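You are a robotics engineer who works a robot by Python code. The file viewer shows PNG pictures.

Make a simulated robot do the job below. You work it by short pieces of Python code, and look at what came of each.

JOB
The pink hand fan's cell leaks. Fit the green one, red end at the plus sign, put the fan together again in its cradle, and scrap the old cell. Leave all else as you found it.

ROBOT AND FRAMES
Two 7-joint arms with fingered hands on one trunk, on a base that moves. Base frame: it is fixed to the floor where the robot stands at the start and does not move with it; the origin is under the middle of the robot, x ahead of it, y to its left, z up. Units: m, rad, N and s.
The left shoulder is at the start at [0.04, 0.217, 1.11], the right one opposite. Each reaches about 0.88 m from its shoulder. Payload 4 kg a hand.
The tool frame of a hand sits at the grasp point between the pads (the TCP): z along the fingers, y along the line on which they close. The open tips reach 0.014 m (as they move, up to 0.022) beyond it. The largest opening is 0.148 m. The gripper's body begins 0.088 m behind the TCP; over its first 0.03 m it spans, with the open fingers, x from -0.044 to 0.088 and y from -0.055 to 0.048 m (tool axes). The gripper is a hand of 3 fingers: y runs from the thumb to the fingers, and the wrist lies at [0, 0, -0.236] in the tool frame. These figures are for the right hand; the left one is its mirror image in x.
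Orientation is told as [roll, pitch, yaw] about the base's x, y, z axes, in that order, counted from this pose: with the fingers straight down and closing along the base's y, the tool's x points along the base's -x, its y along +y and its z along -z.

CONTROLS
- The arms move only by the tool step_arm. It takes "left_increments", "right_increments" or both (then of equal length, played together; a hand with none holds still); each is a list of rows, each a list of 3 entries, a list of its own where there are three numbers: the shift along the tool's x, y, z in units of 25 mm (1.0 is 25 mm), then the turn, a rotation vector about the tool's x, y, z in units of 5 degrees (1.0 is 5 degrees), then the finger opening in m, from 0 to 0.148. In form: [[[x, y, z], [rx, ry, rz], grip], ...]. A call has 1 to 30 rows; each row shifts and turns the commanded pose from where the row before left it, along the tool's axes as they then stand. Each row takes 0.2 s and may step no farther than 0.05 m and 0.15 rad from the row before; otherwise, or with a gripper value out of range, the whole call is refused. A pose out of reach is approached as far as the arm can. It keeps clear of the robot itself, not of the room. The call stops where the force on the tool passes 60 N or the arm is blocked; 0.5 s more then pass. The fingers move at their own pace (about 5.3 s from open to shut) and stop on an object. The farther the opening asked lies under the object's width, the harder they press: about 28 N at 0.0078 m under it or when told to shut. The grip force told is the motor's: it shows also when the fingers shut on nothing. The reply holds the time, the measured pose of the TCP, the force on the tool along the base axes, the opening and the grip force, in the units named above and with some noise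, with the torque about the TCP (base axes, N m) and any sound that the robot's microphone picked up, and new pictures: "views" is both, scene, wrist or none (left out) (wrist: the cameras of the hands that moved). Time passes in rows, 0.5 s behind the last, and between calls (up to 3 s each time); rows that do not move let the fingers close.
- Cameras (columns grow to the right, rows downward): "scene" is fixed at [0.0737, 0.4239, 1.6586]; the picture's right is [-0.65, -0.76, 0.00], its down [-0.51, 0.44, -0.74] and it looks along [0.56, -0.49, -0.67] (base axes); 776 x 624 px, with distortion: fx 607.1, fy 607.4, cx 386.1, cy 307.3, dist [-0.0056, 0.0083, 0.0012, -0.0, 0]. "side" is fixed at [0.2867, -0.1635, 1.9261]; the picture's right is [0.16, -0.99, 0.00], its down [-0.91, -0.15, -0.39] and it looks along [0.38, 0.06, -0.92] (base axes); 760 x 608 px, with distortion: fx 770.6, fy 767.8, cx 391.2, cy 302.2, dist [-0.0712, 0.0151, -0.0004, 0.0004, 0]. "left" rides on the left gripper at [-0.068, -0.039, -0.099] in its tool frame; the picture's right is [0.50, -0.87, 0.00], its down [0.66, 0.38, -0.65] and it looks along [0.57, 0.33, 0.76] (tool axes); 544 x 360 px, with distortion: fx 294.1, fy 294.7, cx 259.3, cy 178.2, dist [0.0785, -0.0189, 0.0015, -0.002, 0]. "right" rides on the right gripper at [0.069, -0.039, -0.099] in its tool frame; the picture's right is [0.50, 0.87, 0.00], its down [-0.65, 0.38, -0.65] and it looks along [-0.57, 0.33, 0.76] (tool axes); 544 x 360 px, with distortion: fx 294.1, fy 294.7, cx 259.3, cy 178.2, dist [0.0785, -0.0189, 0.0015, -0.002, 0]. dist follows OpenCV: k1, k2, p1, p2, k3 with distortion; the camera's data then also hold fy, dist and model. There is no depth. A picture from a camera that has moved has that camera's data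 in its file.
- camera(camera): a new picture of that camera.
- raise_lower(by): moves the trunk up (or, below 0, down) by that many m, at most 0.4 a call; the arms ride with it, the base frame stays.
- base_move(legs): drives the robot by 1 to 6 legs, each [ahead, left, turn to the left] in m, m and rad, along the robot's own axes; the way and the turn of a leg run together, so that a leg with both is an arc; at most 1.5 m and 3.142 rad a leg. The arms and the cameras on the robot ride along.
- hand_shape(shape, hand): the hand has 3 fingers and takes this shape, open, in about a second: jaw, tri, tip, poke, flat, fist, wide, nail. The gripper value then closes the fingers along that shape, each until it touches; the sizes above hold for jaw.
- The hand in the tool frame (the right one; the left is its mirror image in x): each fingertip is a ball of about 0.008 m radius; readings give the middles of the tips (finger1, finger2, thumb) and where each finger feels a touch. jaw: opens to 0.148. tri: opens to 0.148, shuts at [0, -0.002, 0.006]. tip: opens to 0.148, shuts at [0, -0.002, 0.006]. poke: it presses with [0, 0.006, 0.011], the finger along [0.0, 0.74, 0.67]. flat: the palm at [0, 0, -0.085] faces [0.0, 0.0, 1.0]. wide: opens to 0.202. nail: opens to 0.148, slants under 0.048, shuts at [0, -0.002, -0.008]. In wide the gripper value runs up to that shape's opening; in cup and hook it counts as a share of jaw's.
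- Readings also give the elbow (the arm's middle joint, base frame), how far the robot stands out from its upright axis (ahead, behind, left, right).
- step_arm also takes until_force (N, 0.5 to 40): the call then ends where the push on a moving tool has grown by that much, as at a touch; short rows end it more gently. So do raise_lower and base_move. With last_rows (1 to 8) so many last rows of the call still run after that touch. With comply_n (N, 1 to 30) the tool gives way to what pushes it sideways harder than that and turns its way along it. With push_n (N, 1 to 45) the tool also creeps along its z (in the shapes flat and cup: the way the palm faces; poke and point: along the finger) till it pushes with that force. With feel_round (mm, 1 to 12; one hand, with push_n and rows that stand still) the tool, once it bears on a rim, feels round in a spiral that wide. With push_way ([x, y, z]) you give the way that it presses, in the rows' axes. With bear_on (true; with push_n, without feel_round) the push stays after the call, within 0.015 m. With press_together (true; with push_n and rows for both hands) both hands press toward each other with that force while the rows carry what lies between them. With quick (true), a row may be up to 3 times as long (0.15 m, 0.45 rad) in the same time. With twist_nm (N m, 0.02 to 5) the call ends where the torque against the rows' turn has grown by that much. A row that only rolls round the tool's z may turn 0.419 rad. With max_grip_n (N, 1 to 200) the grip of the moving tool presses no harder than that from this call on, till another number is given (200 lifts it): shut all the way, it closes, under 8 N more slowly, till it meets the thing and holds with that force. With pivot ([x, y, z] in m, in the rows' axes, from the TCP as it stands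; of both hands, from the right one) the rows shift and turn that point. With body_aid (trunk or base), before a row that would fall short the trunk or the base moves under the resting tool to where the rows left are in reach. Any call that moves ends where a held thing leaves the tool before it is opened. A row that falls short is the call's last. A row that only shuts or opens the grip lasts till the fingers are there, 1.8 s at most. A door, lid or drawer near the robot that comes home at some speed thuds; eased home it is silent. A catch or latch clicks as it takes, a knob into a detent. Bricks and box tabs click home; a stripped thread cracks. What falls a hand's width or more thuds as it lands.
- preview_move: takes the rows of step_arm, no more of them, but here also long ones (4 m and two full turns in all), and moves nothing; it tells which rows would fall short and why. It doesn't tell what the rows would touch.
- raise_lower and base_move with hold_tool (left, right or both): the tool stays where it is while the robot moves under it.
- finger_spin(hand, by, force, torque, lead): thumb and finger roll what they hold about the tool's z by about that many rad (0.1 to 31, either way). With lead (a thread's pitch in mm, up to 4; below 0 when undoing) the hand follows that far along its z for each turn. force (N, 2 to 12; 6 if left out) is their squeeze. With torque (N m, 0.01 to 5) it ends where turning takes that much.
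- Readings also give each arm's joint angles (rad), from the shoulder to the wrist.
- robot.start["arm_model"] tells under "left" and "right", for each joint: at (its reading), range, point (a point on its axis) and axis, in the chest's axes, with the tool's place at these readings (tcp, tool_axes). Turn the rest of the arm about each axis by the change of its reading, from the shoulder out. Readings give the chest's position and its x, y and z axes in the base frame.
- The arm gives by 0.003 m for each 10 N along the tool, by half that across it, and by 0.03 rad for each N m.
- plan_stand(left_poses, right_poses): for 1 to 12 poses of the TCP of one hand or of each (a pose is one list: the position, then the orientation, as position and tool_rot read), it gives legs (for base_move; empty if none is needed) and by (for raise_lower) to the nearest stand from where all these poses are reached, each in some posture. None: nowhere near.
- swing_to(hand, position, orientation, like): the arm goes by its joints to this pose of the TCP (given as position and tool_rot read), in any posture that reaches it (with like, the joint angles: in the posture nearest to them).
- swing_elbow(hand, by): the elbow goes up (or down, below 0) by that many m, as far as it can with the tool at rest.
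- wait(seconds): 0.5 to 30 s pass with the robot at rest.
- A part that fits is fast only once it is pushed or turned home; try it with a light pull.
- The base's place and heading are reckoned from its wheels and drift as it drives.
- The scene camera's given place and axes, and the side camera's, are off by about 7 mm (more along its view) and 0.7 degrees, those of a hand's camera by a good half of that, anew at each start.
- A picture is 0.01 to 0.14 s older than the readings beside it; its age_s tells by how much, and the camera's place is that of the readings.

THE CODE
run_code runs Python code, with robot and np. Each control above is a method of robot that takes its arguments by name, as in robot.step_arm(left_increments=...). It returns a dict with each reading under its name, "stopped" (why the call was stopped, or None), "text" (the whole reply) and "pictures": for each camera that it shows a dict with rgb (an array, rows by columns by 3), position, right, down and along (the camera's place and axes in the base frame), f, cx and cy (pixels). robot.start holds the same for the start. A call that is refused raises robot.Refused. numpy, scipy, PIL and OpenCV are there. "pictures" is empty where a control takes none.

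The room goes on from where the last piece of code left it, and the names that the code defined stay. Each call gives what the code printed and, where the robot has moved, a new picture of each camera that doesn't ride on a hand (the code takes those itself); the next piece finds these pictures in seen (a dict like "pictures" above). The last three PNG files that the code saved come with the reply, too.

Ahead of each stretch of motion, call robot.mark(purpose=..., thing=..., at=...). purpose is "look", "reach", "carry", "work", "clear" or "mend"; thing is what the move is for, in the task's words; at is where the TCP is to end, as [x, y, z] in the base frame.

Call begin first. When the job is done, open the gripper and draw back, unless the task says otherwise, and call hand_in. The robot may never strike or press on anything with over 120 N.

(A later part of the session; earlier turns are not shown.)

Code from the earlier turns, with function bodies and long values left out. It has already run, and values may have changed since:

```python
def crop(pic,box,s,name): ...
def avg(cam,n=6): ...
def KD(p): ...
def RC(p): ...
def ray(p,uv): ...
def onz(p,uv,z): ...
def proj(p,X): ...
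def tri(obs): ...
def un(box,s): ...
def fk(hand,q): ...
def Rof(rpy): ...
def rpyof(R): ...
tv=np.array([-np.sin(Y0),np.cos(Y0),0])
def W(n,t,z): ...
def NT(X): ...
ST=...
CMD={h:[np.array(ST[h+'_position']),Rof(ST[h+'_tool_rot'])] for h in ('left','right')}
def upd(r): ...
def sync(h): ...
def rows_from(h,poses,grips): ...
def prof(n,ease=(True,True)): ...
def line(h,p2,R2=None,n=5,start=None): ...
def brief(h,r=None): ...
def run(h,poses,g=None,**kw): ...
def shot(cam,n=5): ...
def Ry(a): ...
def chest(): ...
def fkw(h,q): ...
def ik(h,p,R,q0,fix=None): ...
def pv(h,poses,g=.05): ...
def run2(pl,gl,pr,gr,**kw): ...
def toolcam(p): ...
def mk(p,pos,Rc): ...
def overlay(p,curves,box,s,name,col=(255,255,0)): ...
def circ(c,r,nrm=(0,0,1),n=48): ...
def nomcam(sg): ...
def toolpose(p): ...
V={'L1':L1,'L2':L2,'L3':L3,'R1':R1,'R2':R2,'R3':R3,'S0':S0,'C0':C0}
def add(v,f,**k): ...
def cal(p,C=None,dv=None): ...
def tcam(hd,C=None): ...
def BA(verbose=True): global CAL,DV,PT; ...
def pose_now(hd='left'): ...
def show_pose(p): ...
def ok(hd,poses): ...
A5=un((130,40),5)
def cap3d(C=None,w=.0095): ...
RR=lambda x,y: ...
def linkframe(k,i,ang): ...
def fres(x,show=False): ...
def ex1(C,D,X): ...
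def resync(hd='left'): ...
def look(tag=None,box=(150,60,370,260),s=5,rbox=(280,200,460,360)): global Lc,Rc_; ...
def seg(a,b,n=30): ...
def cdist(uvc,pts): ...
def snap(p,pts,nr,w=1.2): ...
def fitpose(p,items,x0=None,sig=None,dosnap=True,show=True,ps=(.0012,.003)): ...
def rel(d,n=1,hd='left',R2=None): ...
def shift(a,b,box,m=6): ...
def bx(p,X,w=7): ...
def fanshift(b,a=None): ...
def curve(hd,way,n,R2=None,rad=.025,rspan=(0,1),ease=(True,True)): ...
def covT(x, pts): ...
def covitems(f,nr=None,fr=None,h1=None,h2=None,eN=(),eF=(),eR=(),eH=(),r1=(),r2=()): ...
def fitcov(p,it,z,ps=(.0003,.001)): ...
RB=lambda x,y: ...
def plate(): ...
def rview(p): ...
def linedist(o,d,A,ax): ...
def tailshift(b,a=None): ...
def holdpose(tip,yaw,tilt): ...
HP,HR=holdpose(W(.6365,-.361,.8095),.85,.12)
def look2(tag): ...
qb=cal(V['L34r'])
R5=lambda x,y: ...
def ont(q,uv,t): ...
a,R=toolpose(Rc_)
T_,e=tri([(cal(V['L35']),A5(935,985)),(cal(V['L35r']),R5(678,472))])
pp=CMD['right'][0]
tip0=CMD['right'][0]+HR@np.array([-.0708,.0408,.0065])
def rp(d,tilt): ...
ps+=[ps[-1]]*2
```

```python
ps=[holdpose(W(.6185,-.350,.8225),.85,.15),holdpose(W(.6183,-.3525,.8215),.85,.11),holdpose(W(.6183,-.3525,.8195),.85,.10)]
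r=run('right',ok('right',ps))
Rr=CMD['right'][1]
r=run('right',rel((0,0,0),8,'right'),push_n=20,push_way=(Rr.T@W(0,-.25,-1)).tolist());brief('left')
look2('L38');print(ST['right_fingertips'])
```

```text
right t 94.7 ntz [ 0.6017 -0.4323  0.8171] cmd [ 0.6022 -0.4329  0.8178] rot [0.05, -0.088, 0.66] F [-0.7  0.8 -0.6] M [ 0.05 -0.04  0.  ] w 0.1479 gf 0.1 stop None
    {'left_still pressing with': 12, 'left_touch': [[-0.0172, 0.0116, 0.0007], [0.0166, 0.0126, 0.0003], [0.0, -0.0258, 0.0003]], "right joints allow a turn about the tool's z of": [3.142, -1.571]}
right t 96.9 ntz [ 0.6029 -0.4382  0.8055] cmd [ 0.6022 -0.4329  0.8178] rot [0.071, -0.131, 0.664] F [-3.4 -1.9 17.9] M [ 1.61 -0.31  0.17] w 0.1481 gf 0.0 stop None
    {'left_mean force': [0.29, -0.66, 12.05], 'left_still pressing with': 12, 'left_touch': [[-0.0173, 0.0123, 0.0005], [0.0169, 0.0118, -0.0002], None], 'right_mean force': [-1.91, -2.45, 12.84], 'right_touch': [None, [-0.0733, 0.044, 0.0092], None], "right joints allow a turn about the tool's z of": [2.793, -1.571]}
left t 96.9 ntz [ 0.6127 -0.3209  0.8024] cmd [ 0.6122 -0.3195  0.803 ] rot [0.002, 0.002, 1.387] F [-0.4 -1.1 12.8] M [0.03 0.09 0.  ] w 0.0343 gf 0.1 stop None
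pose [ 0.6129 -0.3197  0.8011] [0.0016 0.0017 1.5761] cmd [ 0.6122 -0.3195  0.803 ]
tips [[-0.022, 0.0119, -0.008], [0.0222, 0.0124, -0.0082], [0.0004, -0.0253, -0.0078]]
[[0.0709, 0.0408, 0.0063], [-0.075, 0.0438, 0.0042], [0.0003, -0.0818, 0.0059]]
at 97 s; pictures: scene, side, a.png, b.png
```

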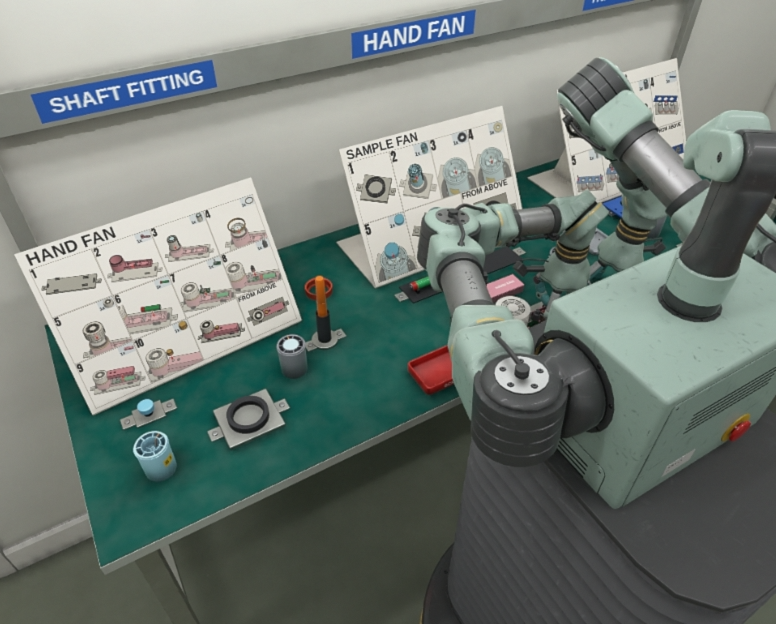

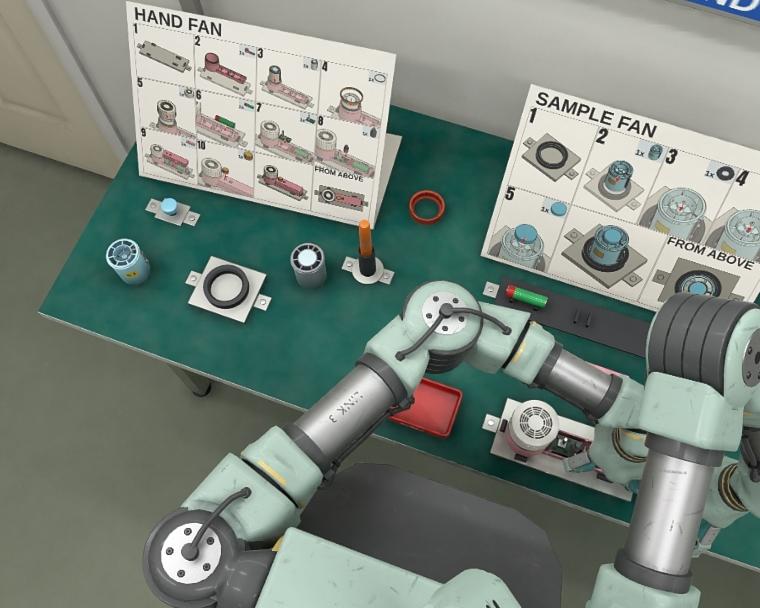

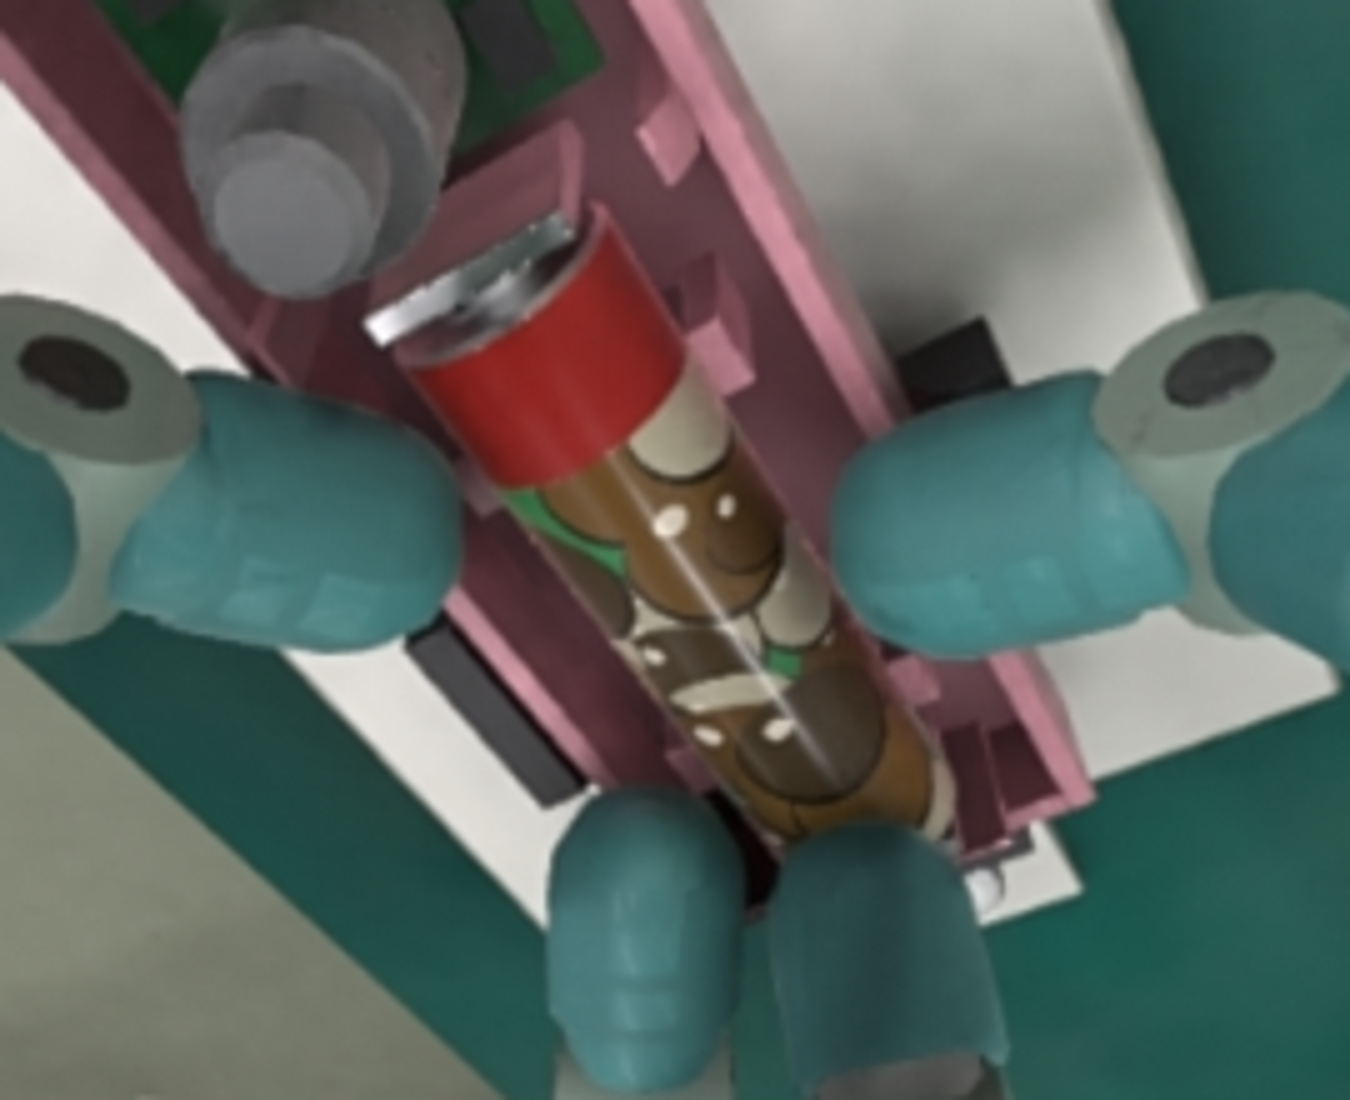

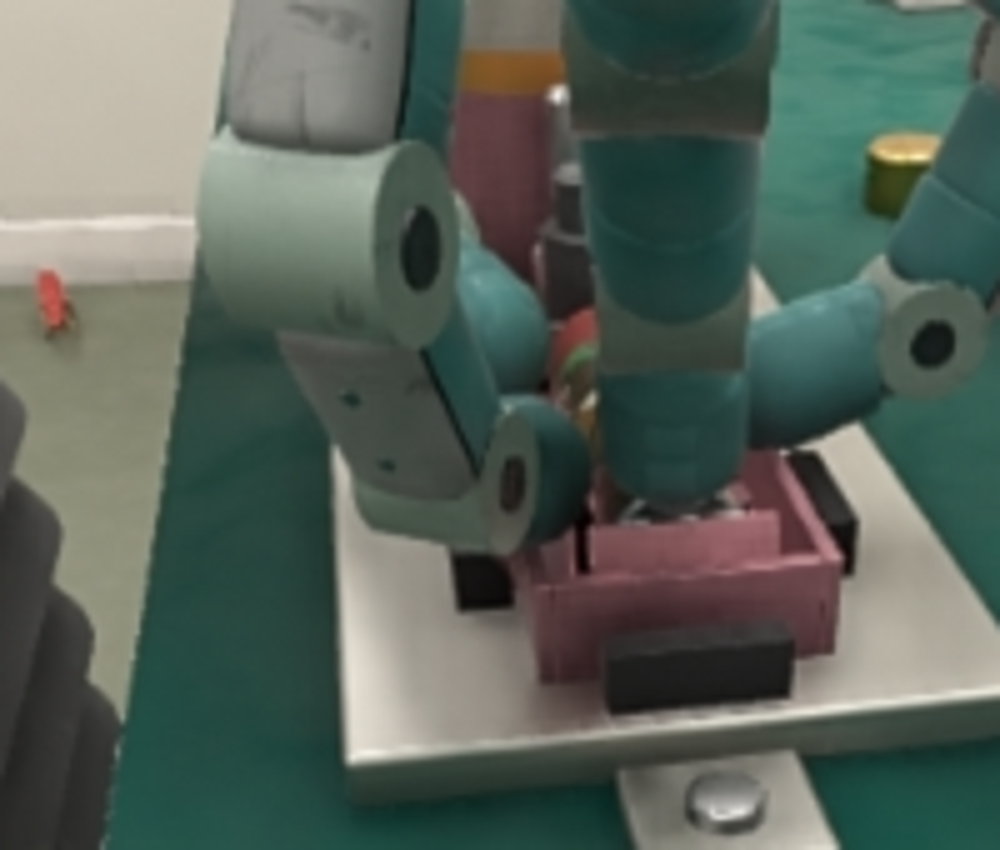

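```python
CMD['right'][0]=W(.6029,-.438,.8003)
robot.mark(purpose='mend',thing='old cell',at=W(.6125,-.322,.811).tolist())
ps=[holdpose(W(.6185,-.356,.813),.85,.105),holdpose(W(.6183,-.355,.8225),.85,.11),holdpose(W(.618,-.360,.8225),.85,.11),holdpose(W(.618,-.3622,.818),.85,.11)]
CMD['left'][0]=W(.6126,-.3203,.7985)
pl=line('left',W(.6126,-.3205,.832),None,4)
r=run2(pl,.05,ok('right',ps),.148)
r=upd(robot.hand_shape(shape='jaw',hand='left'))
r=run('left',rel((0,-.0008,0),14),.026)
look2('L39');show_pose(Rc_)
a,R=toolpose(Rc_);print('tip',NT(a+R@ST['right_fingertips'][1]),NT(np.array(ST['right_position'])+R@ST['right_fingertips'][1]))
```

```text
left t 98.3 ntz [ 0.6125 -0.3203  0.8288] cmd [ 0.6126 -0.3205  0.832 ] rot [0.0, -0.001, 1.388] F [ 0.9 -0.6  0.1] M [0.02 0.01 0.01] w 0.0505 gf 0.0 stop None
right t 98.3 ntz [ 0.6009 -0.4419  0.8133] cmd [ 0.6019 -0.4425  0.8155] rot [0.058, -0.095, 0.66] F [-0.3  0.7 -0.1] M [-0.01 -0.    0.01] w 0.1481 gf 0.2 stop None
    {"left joints allow a turn about the tool's z of": [4.189, -2.094], "right joints allow a turn about the tool's z of": [1.396, -1.571]}
left t 104.3 ntz [ 0.6129 -0.3205  0.8296] cmd [ 0.6126 -0.3213  0.832 ] rot [0.0, -0.001, 1.388] F [-0.3 -0.4 -0.2] M [ 0.04 -0.02  0.02] w 0.0259 gf 0.1 stop None
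    {"left joints allow a turn about the tool's z of": [4.189, -2.094]}
pose [ 0.6137 -0.32    0.829 ] [ 0.0001 -0.0012  1.5744] cmd [ 0.6126 -0.3213  0.832 ]
tips [[-0.0177, 0.01, 0.0061], [0.0176, 0.0112, 0.0059], [-0.0002, -0.0203, 0.006]]
pose [ 0.5993 -0.4415  0.8133] [ 0.0565 -0.0941  0.847 ] cmd [ 0.6019 -0.4425  0.8155]
tip [ 0.615  -0.3609  0.8159] [ 0.6165 -0.3612  0.816 ]
at 104 s; pictures: scene, side, a.png, b.png
```

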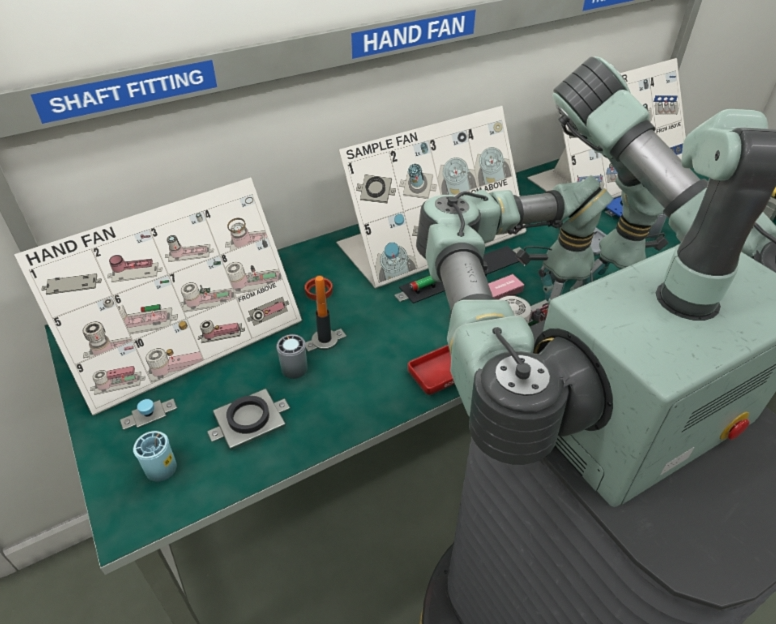

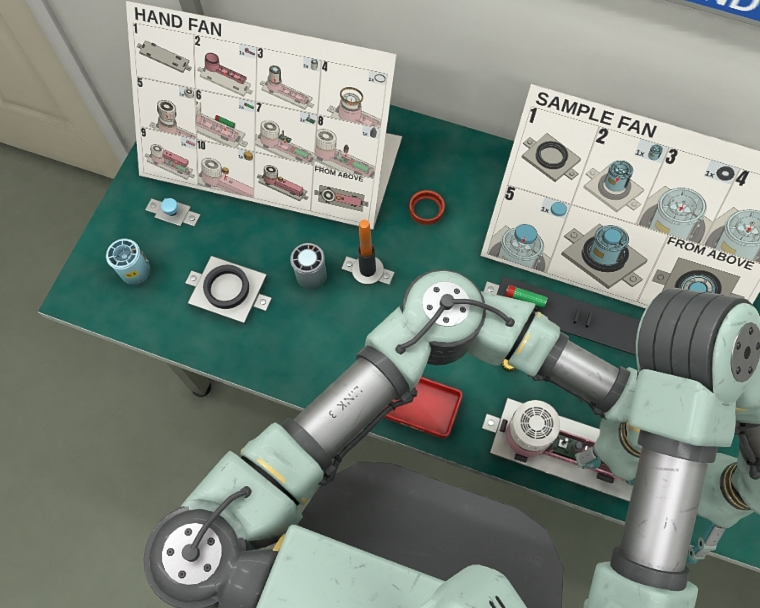

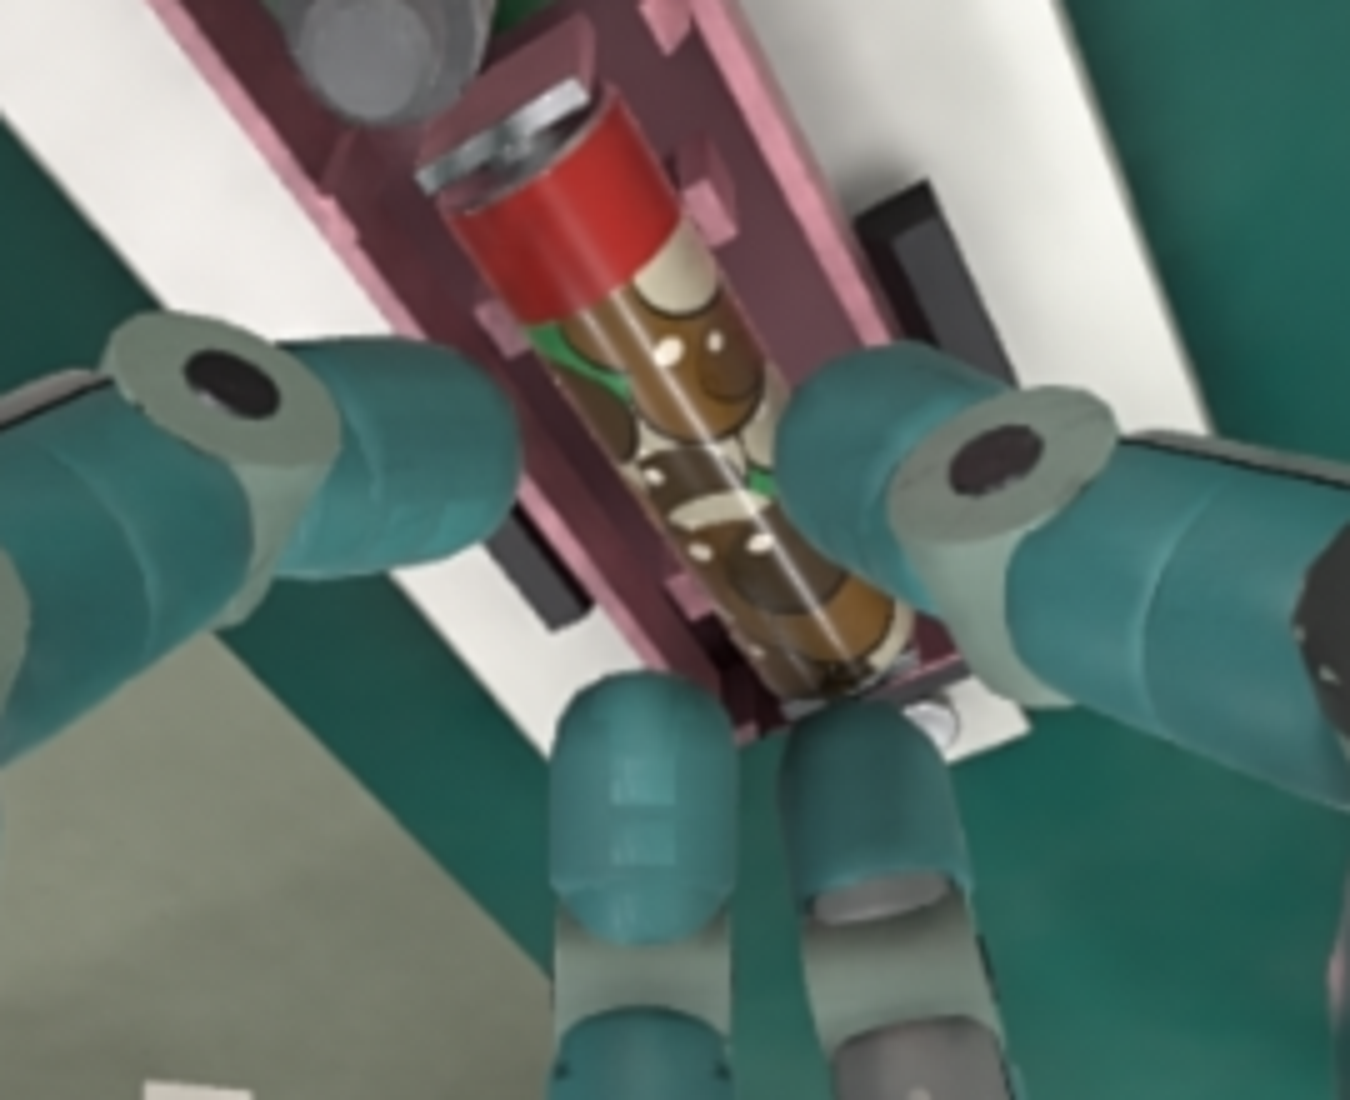

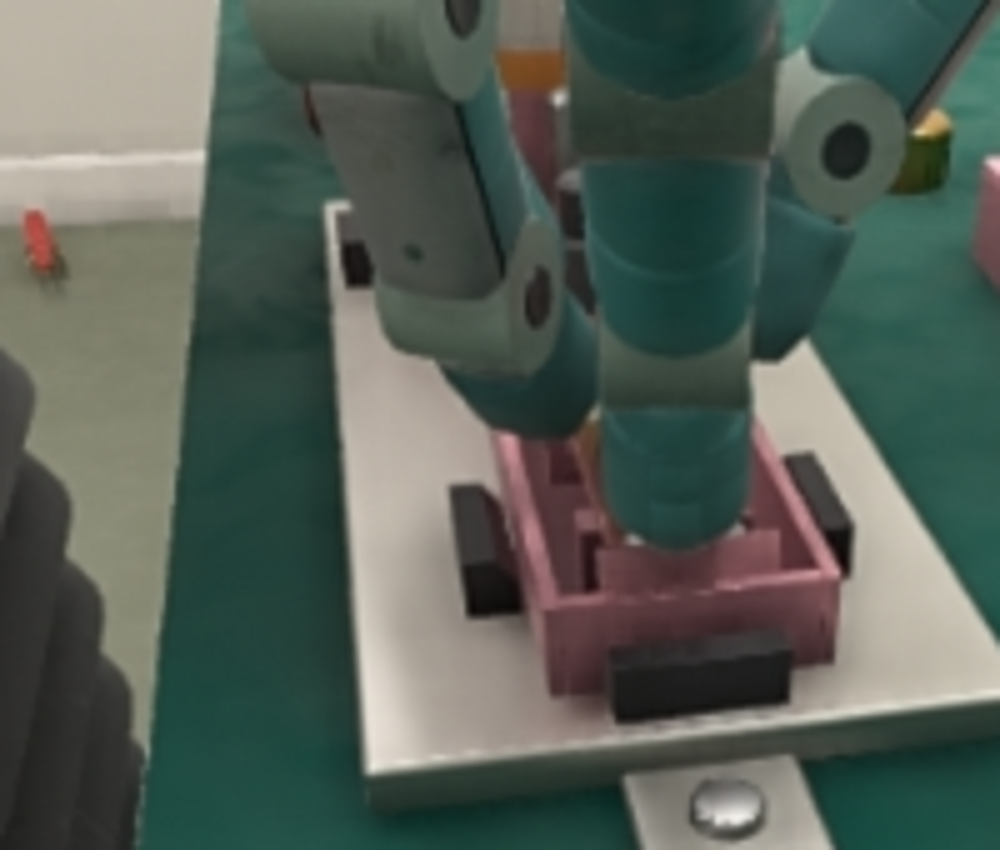

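```python
robot.mark(purpose='work',thing='pink hand fan, to hold it down',at=W(.602,-.445,.804).tolist())
r=run('right',rel((.0014,-.002,-.001),1,'right'))
r=run('right',rel((0,0,0),4,'right'),push_n=11,push_way=(CMD['right'][1].T@W(0,-.2,-1)).tolist(),bear_on=True)
CMD['left'][0]=W(.613,-.3205,.8293)
robot.mark(purpose='reach',thing='old cell',at=W(.6125,-.321,.811).tolist())
r=run('left',line('left',W(.6126,-.321,.8165),None,3),.026)
r=run('left',rel((0,0,0),6),.026,push_n=30);brief('right')
look2('L40')
```

```text
right t 105.1 ntz [ 0.6014 -0.4443  0.8147] cmd [ 0.6033 -0.4445  0.8145] rot [0.056, -0.095, 0.662] F [-0.3 -0.3 -0.1] M [0.01 0.   0.01] w 0.1481 gf 0.0 stop None
    {"right joints allow a turn about the tool's z of": [1.396, -1.571]}
right t 106.5 ntz [ 0.6021 -0.4466  0.8053] cmd [ 0.6033 -0.4445  0.8145] rot [0.062, -0.111, 0.659] F [-0.2 -1.7  5.8] M [ 0.55 -0.09  0.  ] w 0.148 gf 0.0 stop None
    {'left_mean force': [0.11, 0.13, 0.12], 'right_mean force': [-0.38, -1.2, 3.61], 'right_still pressing with': 11, 'right_touch': [None, [-0.0793, 0.0468, 0.0096], None], "right joints allow a turn about the tool's z of": [1.222, -1.571]}
left t 107.7 ntz [ 0.6118 -0.3227  0.8173] cmd [ 0.6126 -0.321   0.8165] rot [0.001, -0.001, 1.388] F [-0.1  0.6  2.6] M [ 0.03 -0.01 -0.03] w 0.0262 gf 0.0 stop None
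    {'left_touch': [[-0.0153, 0.013, 0.0149], None, None], 'right_still pressing with': 11, 'right_touch': [None, [-0.079, 0.0462, 0.0099], None], "left joints allow a turn about the tool's z of": [4.189, -2.094]}
left t 109.2 ntz [ 0.6127 -0.3227  0.8125] cmd [ 0.6126 -0.321   0.8165] rot [-0.003, 0.005, 1.387] F [ 1.7  2.4 27.7] M [ 0.1   0.1  -0.01] w 0.0276 gf 6.4 stop None
    {'left_mean force': [0.44, 1.46, 19.82], 'left_touch': [[-0.0125, 0.0086, 0.0113], [0.0121, 0.0052, 0.0103], [0.0004, -0.016, 0.0079]], 'right_mean force': [0.19, -0.03, 11.29], 'right_still pressing with': 11, 'right_touch': [None, [-0.0771, 0.0458, 0.0114], None], "left joints allow a turn about the tool's z of": [4.363, -2.094]}
right t 109.2 ntz [ 0.6016 -0.4453  0.804 ] cmd [ 0.6033 -0.4445  0.8145] rot [0.068, -0.126, 0.656] F [ 1.  -0.2 12.1] M [ 1.04 -0.19 -0.03] w 0.1481 gf 0.1 stop None
pose [ 0.6139 -0.3224  0.8119] [-0.0029  0.0061  1.5758] cmd [ 0.6126 -0.321   0.8165]
tips [[-0.0143, 0.0086, 0.0023], [0.0133, 0.0083, 0.0019], [-0.0002, -0.0183, 0.0046]]
at 109 s; pictures: scene, side, a.png, b.png
```

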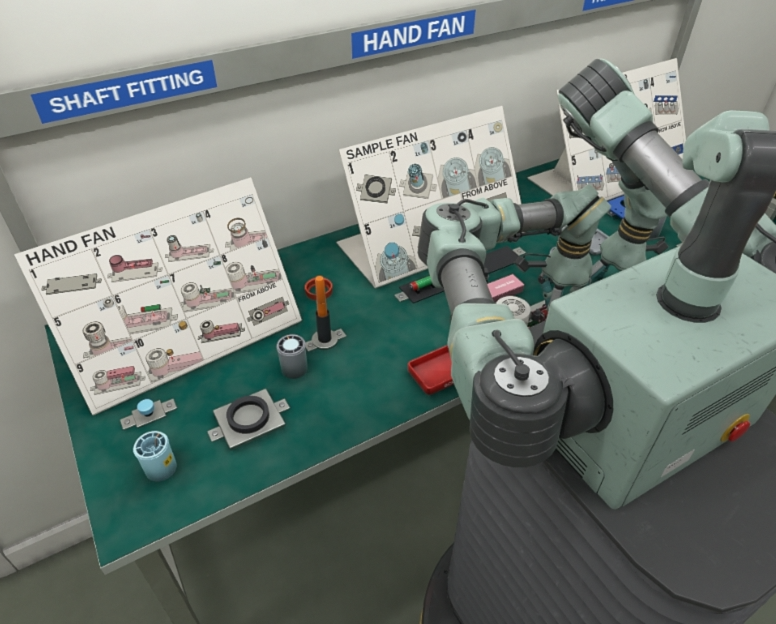

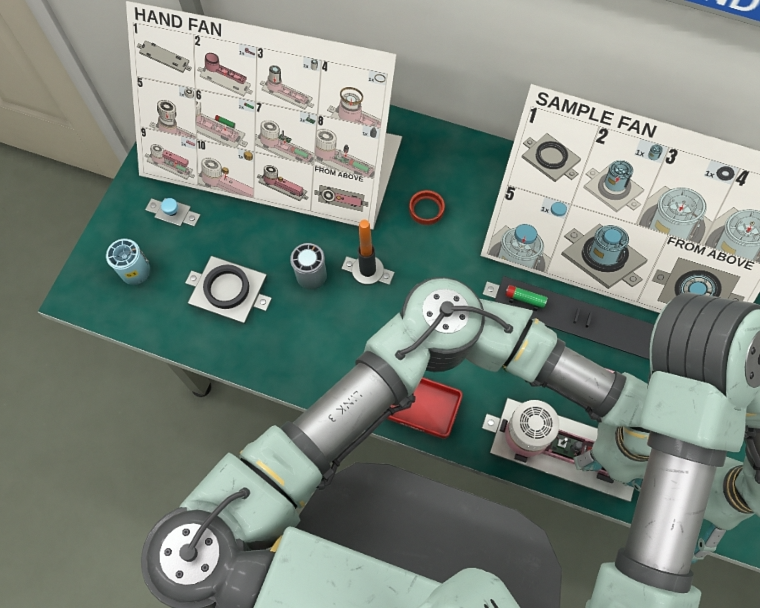

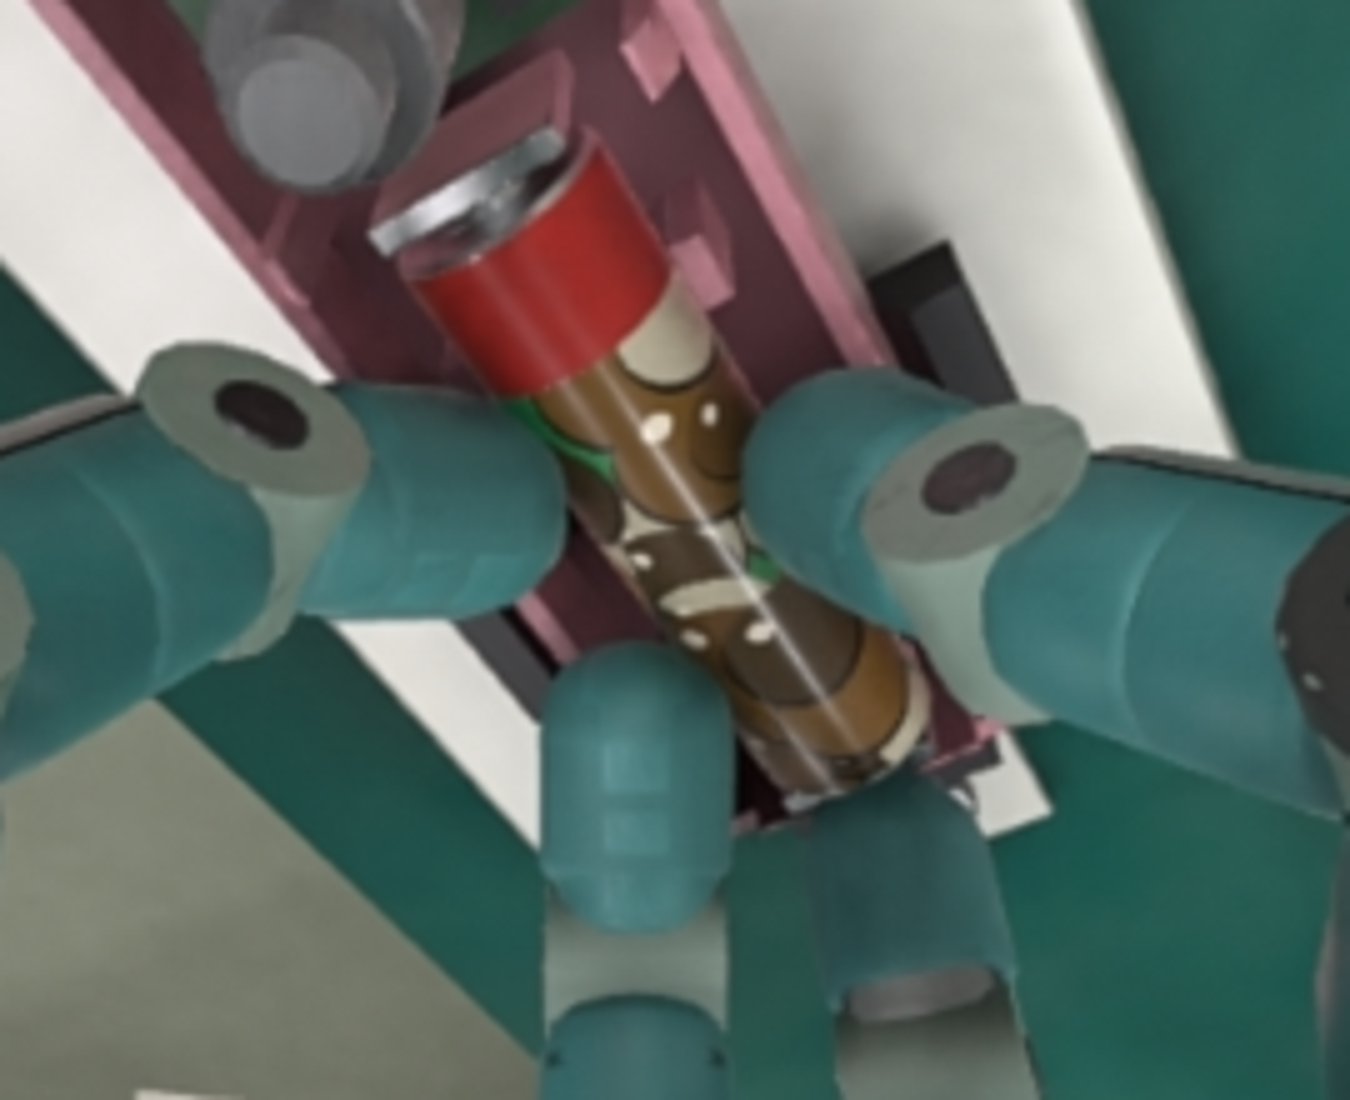

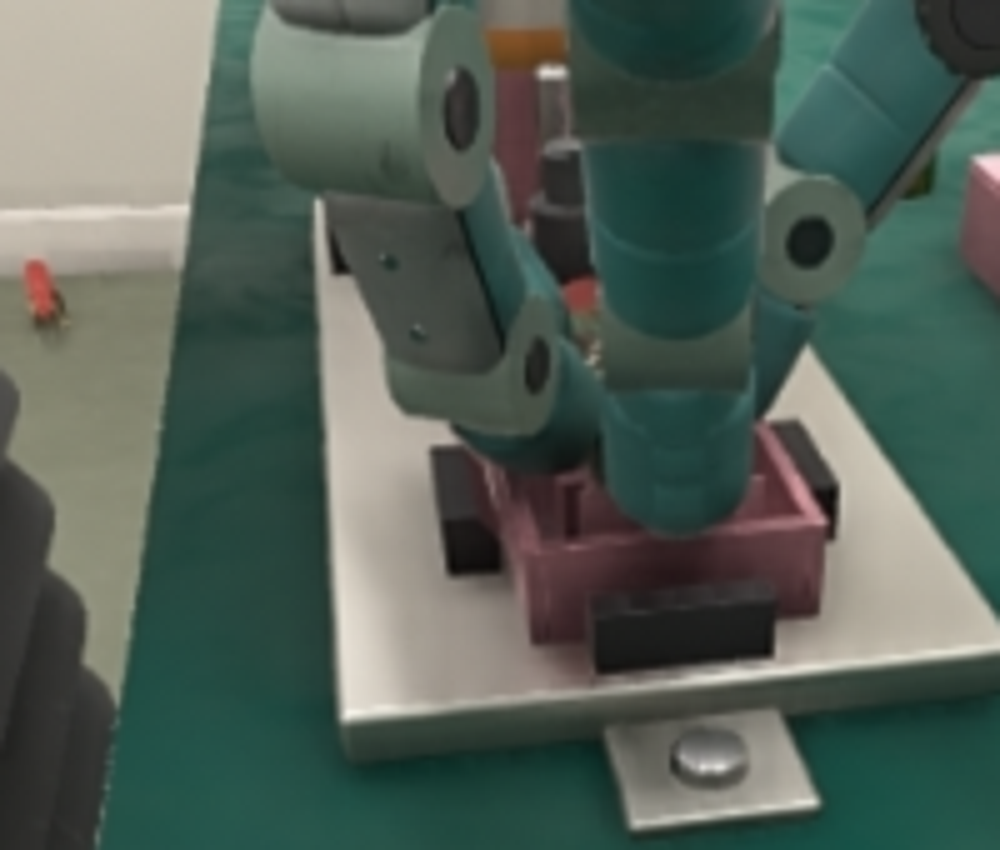

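```python
r=run('left',rel((0,0,0),7),.0,push_n=32,max_grip_n=22);brief('right')
look2('L41')
```

```text
left t 111.2 ntz [ 0.6143 -0.3216  0.8111] cmd [ 0.6126 -0.321   0.8165] rot [-0.004, 0.002, 1.384] F [ 2.4  3.2 30.3] M [ 0.23  0.08 -0.11] w 0.0272 gf 22.3 stop None
    {'left_mean force': [2.8, 1.99, 29.95], 'left_touch': [[-0.0099, 0.008, 0.0099], [0.0032, 0.0036, 0.0075], [0.0001, -0.0138, 0.0058]], 'right_mean force': [0.69, 1.01, 12.07], 'right_still pressing with': 11, 'right_touch': [None, [-0.0761, 0.0434, 0.0124], None], "left joints allow a turn about the tool's z of": [4.363, -2.094]}
right t 111.2 ntz [ 0.6031 -0.4436  0.807 ] cmd [ 0.6033 -0.4445  0.8145] rot [0.068, -0.126, 0.656] F [ 1.8  2.  10.6] M [ 1.02 -0.19 -0.02] w 0.1479 gf 0.1 stop None
pose [ 0.6127 -0.3219  0.8117] [-0.0024 -0.0005  1.5717] cmd [ 0.6126 -0.321   0.8165]
tips [[-0.0127, 0.009, 0.0011], [0.0025, 0.0084, 0.0001], [0.0003, -0.0175, 0.0044]]
at 111 s; pictures: scene, side, a.png, b.png
```

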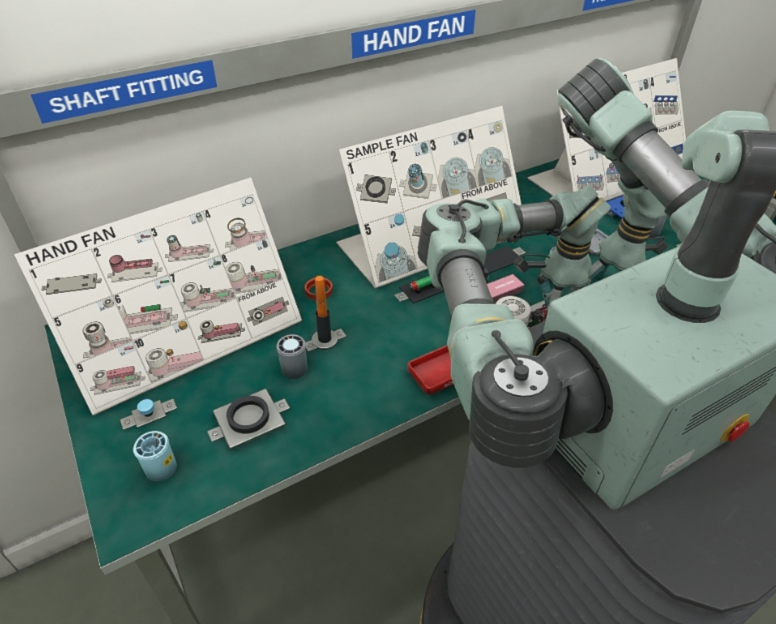

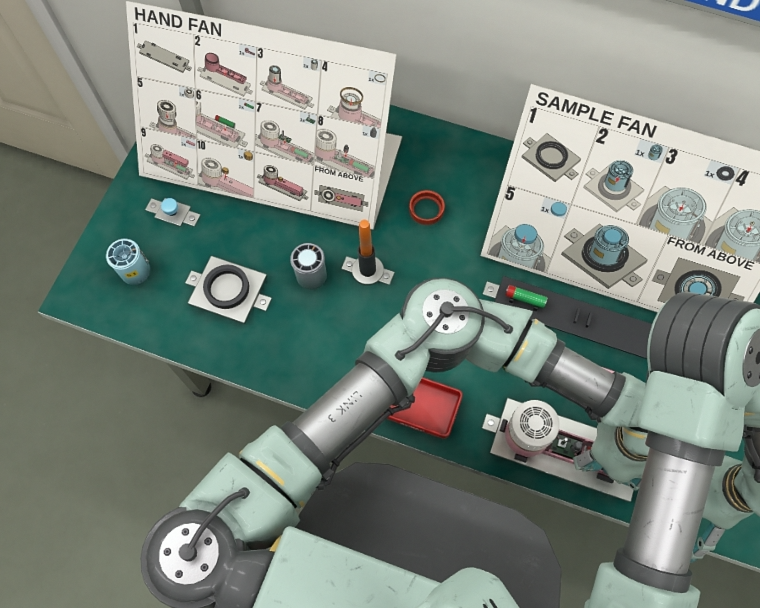

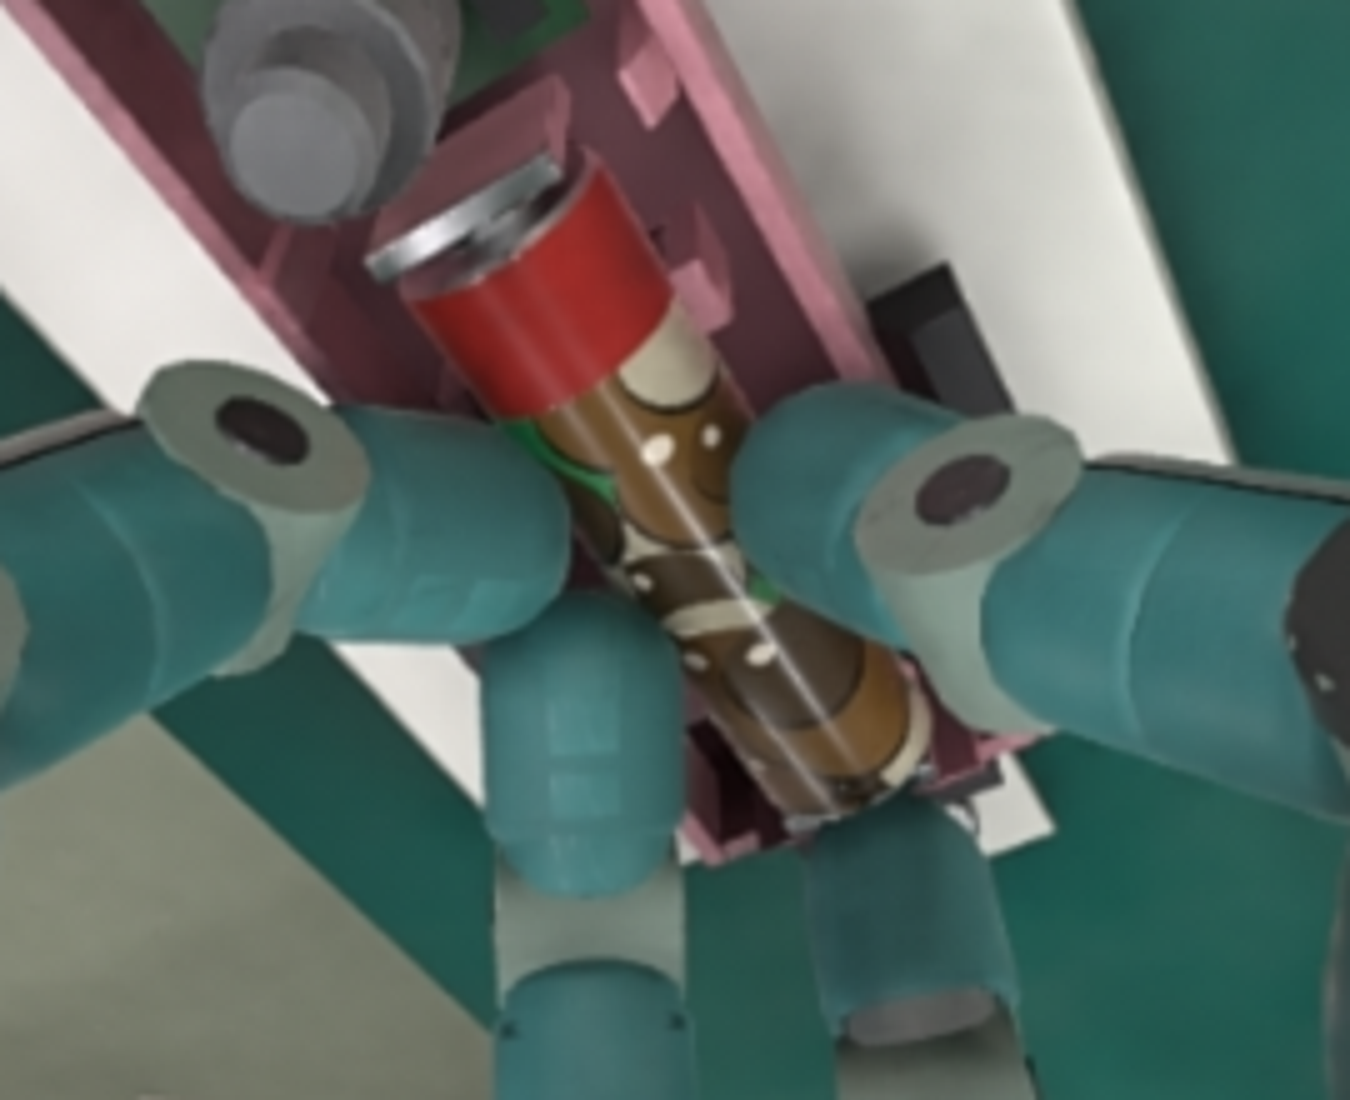

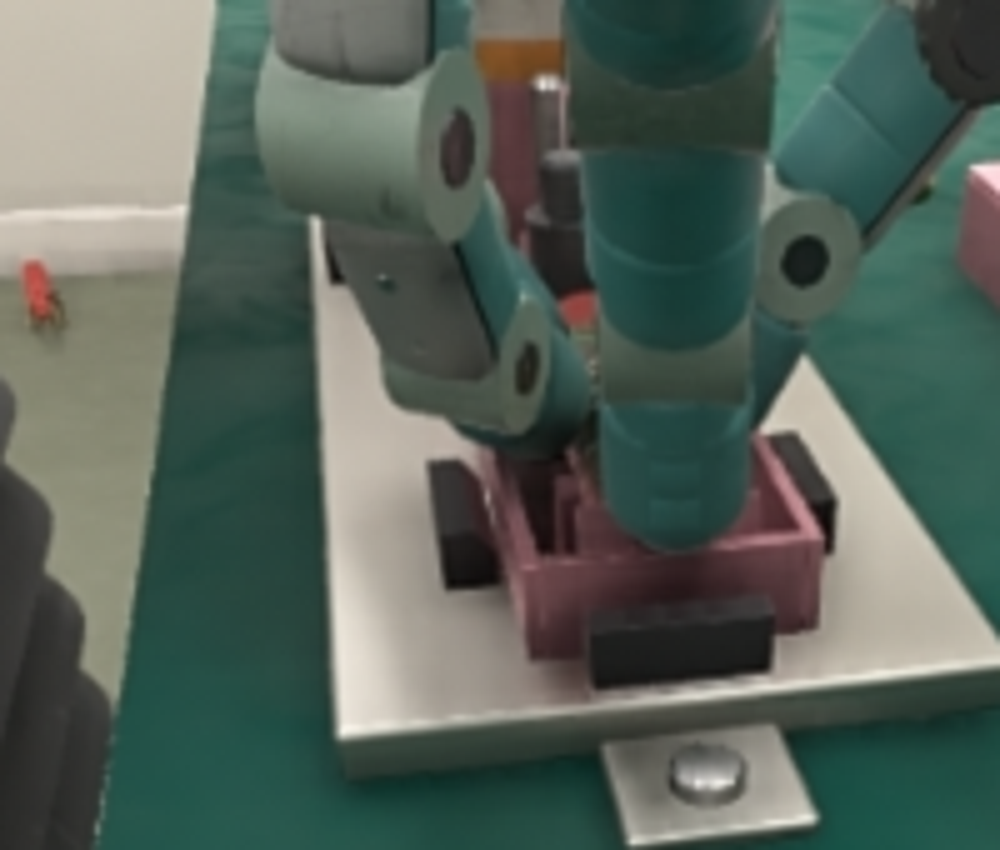

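```python
CMD['left'][0]=W(.6126,-.3222,.802)
robot.mark(purpose='work',thing='old cell',at=W(.613,-.3215,.82).tolist())
ps=rel((.0005,.0005,.011),4);ps+=[ps[-1]]*2
r=run('left',ps);brief('right')
look2('L42')
```

```text
left t 112.6 ntz [ 0.6148 -0.3219  0.8113] cmd [ 0.6131 -0.3217  0.813 ] rot [-0.005, 0.002, 1.387] F [ 3.  -0.8  4.9] M [ 0.04 -0.05 -0.03] w 0.0254 gf 21.9 stop None
    {'left_mean force': [3.45, -1.15, 5.59], 'left_touch': [[-0.0051, 0.0066, 0.0058], [-0.0003, 0.0062, 0.0049], [-0.0004, -0.0122, 0.0047]], 'right_mean force': [0.37, 2.35, 11.47], 'right_still pressing with': 11, 'right_touch': [None, [-0.0777, 0.0447, 0.012], None], "left joints allow a turn about the tool's z of": [4.363, -2.094]}
right t 112.6 ntz [ 0.6038 -0.4438  0.8042] cmd [ 0.6033 -0.4445  0.8145] rot [0.07, -0.125, 0.661] F [ 0.6  2.  11.8] M [ 0.96 -0.19  0.02] w 0.1481 gf 0.0 stop None
pose [ 0.6137 -0.3202  0.8105] [-0.0038  0.0002  1.5751] cmd [ 0.6131 -0.3217  0.813 ]
tips [[-0.0078, 0.0086, -0.0001], [0.0025, 0.0084, 0.0001], [-0.0002, -0.016, 0.003]]
at 113 s; pictures: scene, side, a.png, b.png
```

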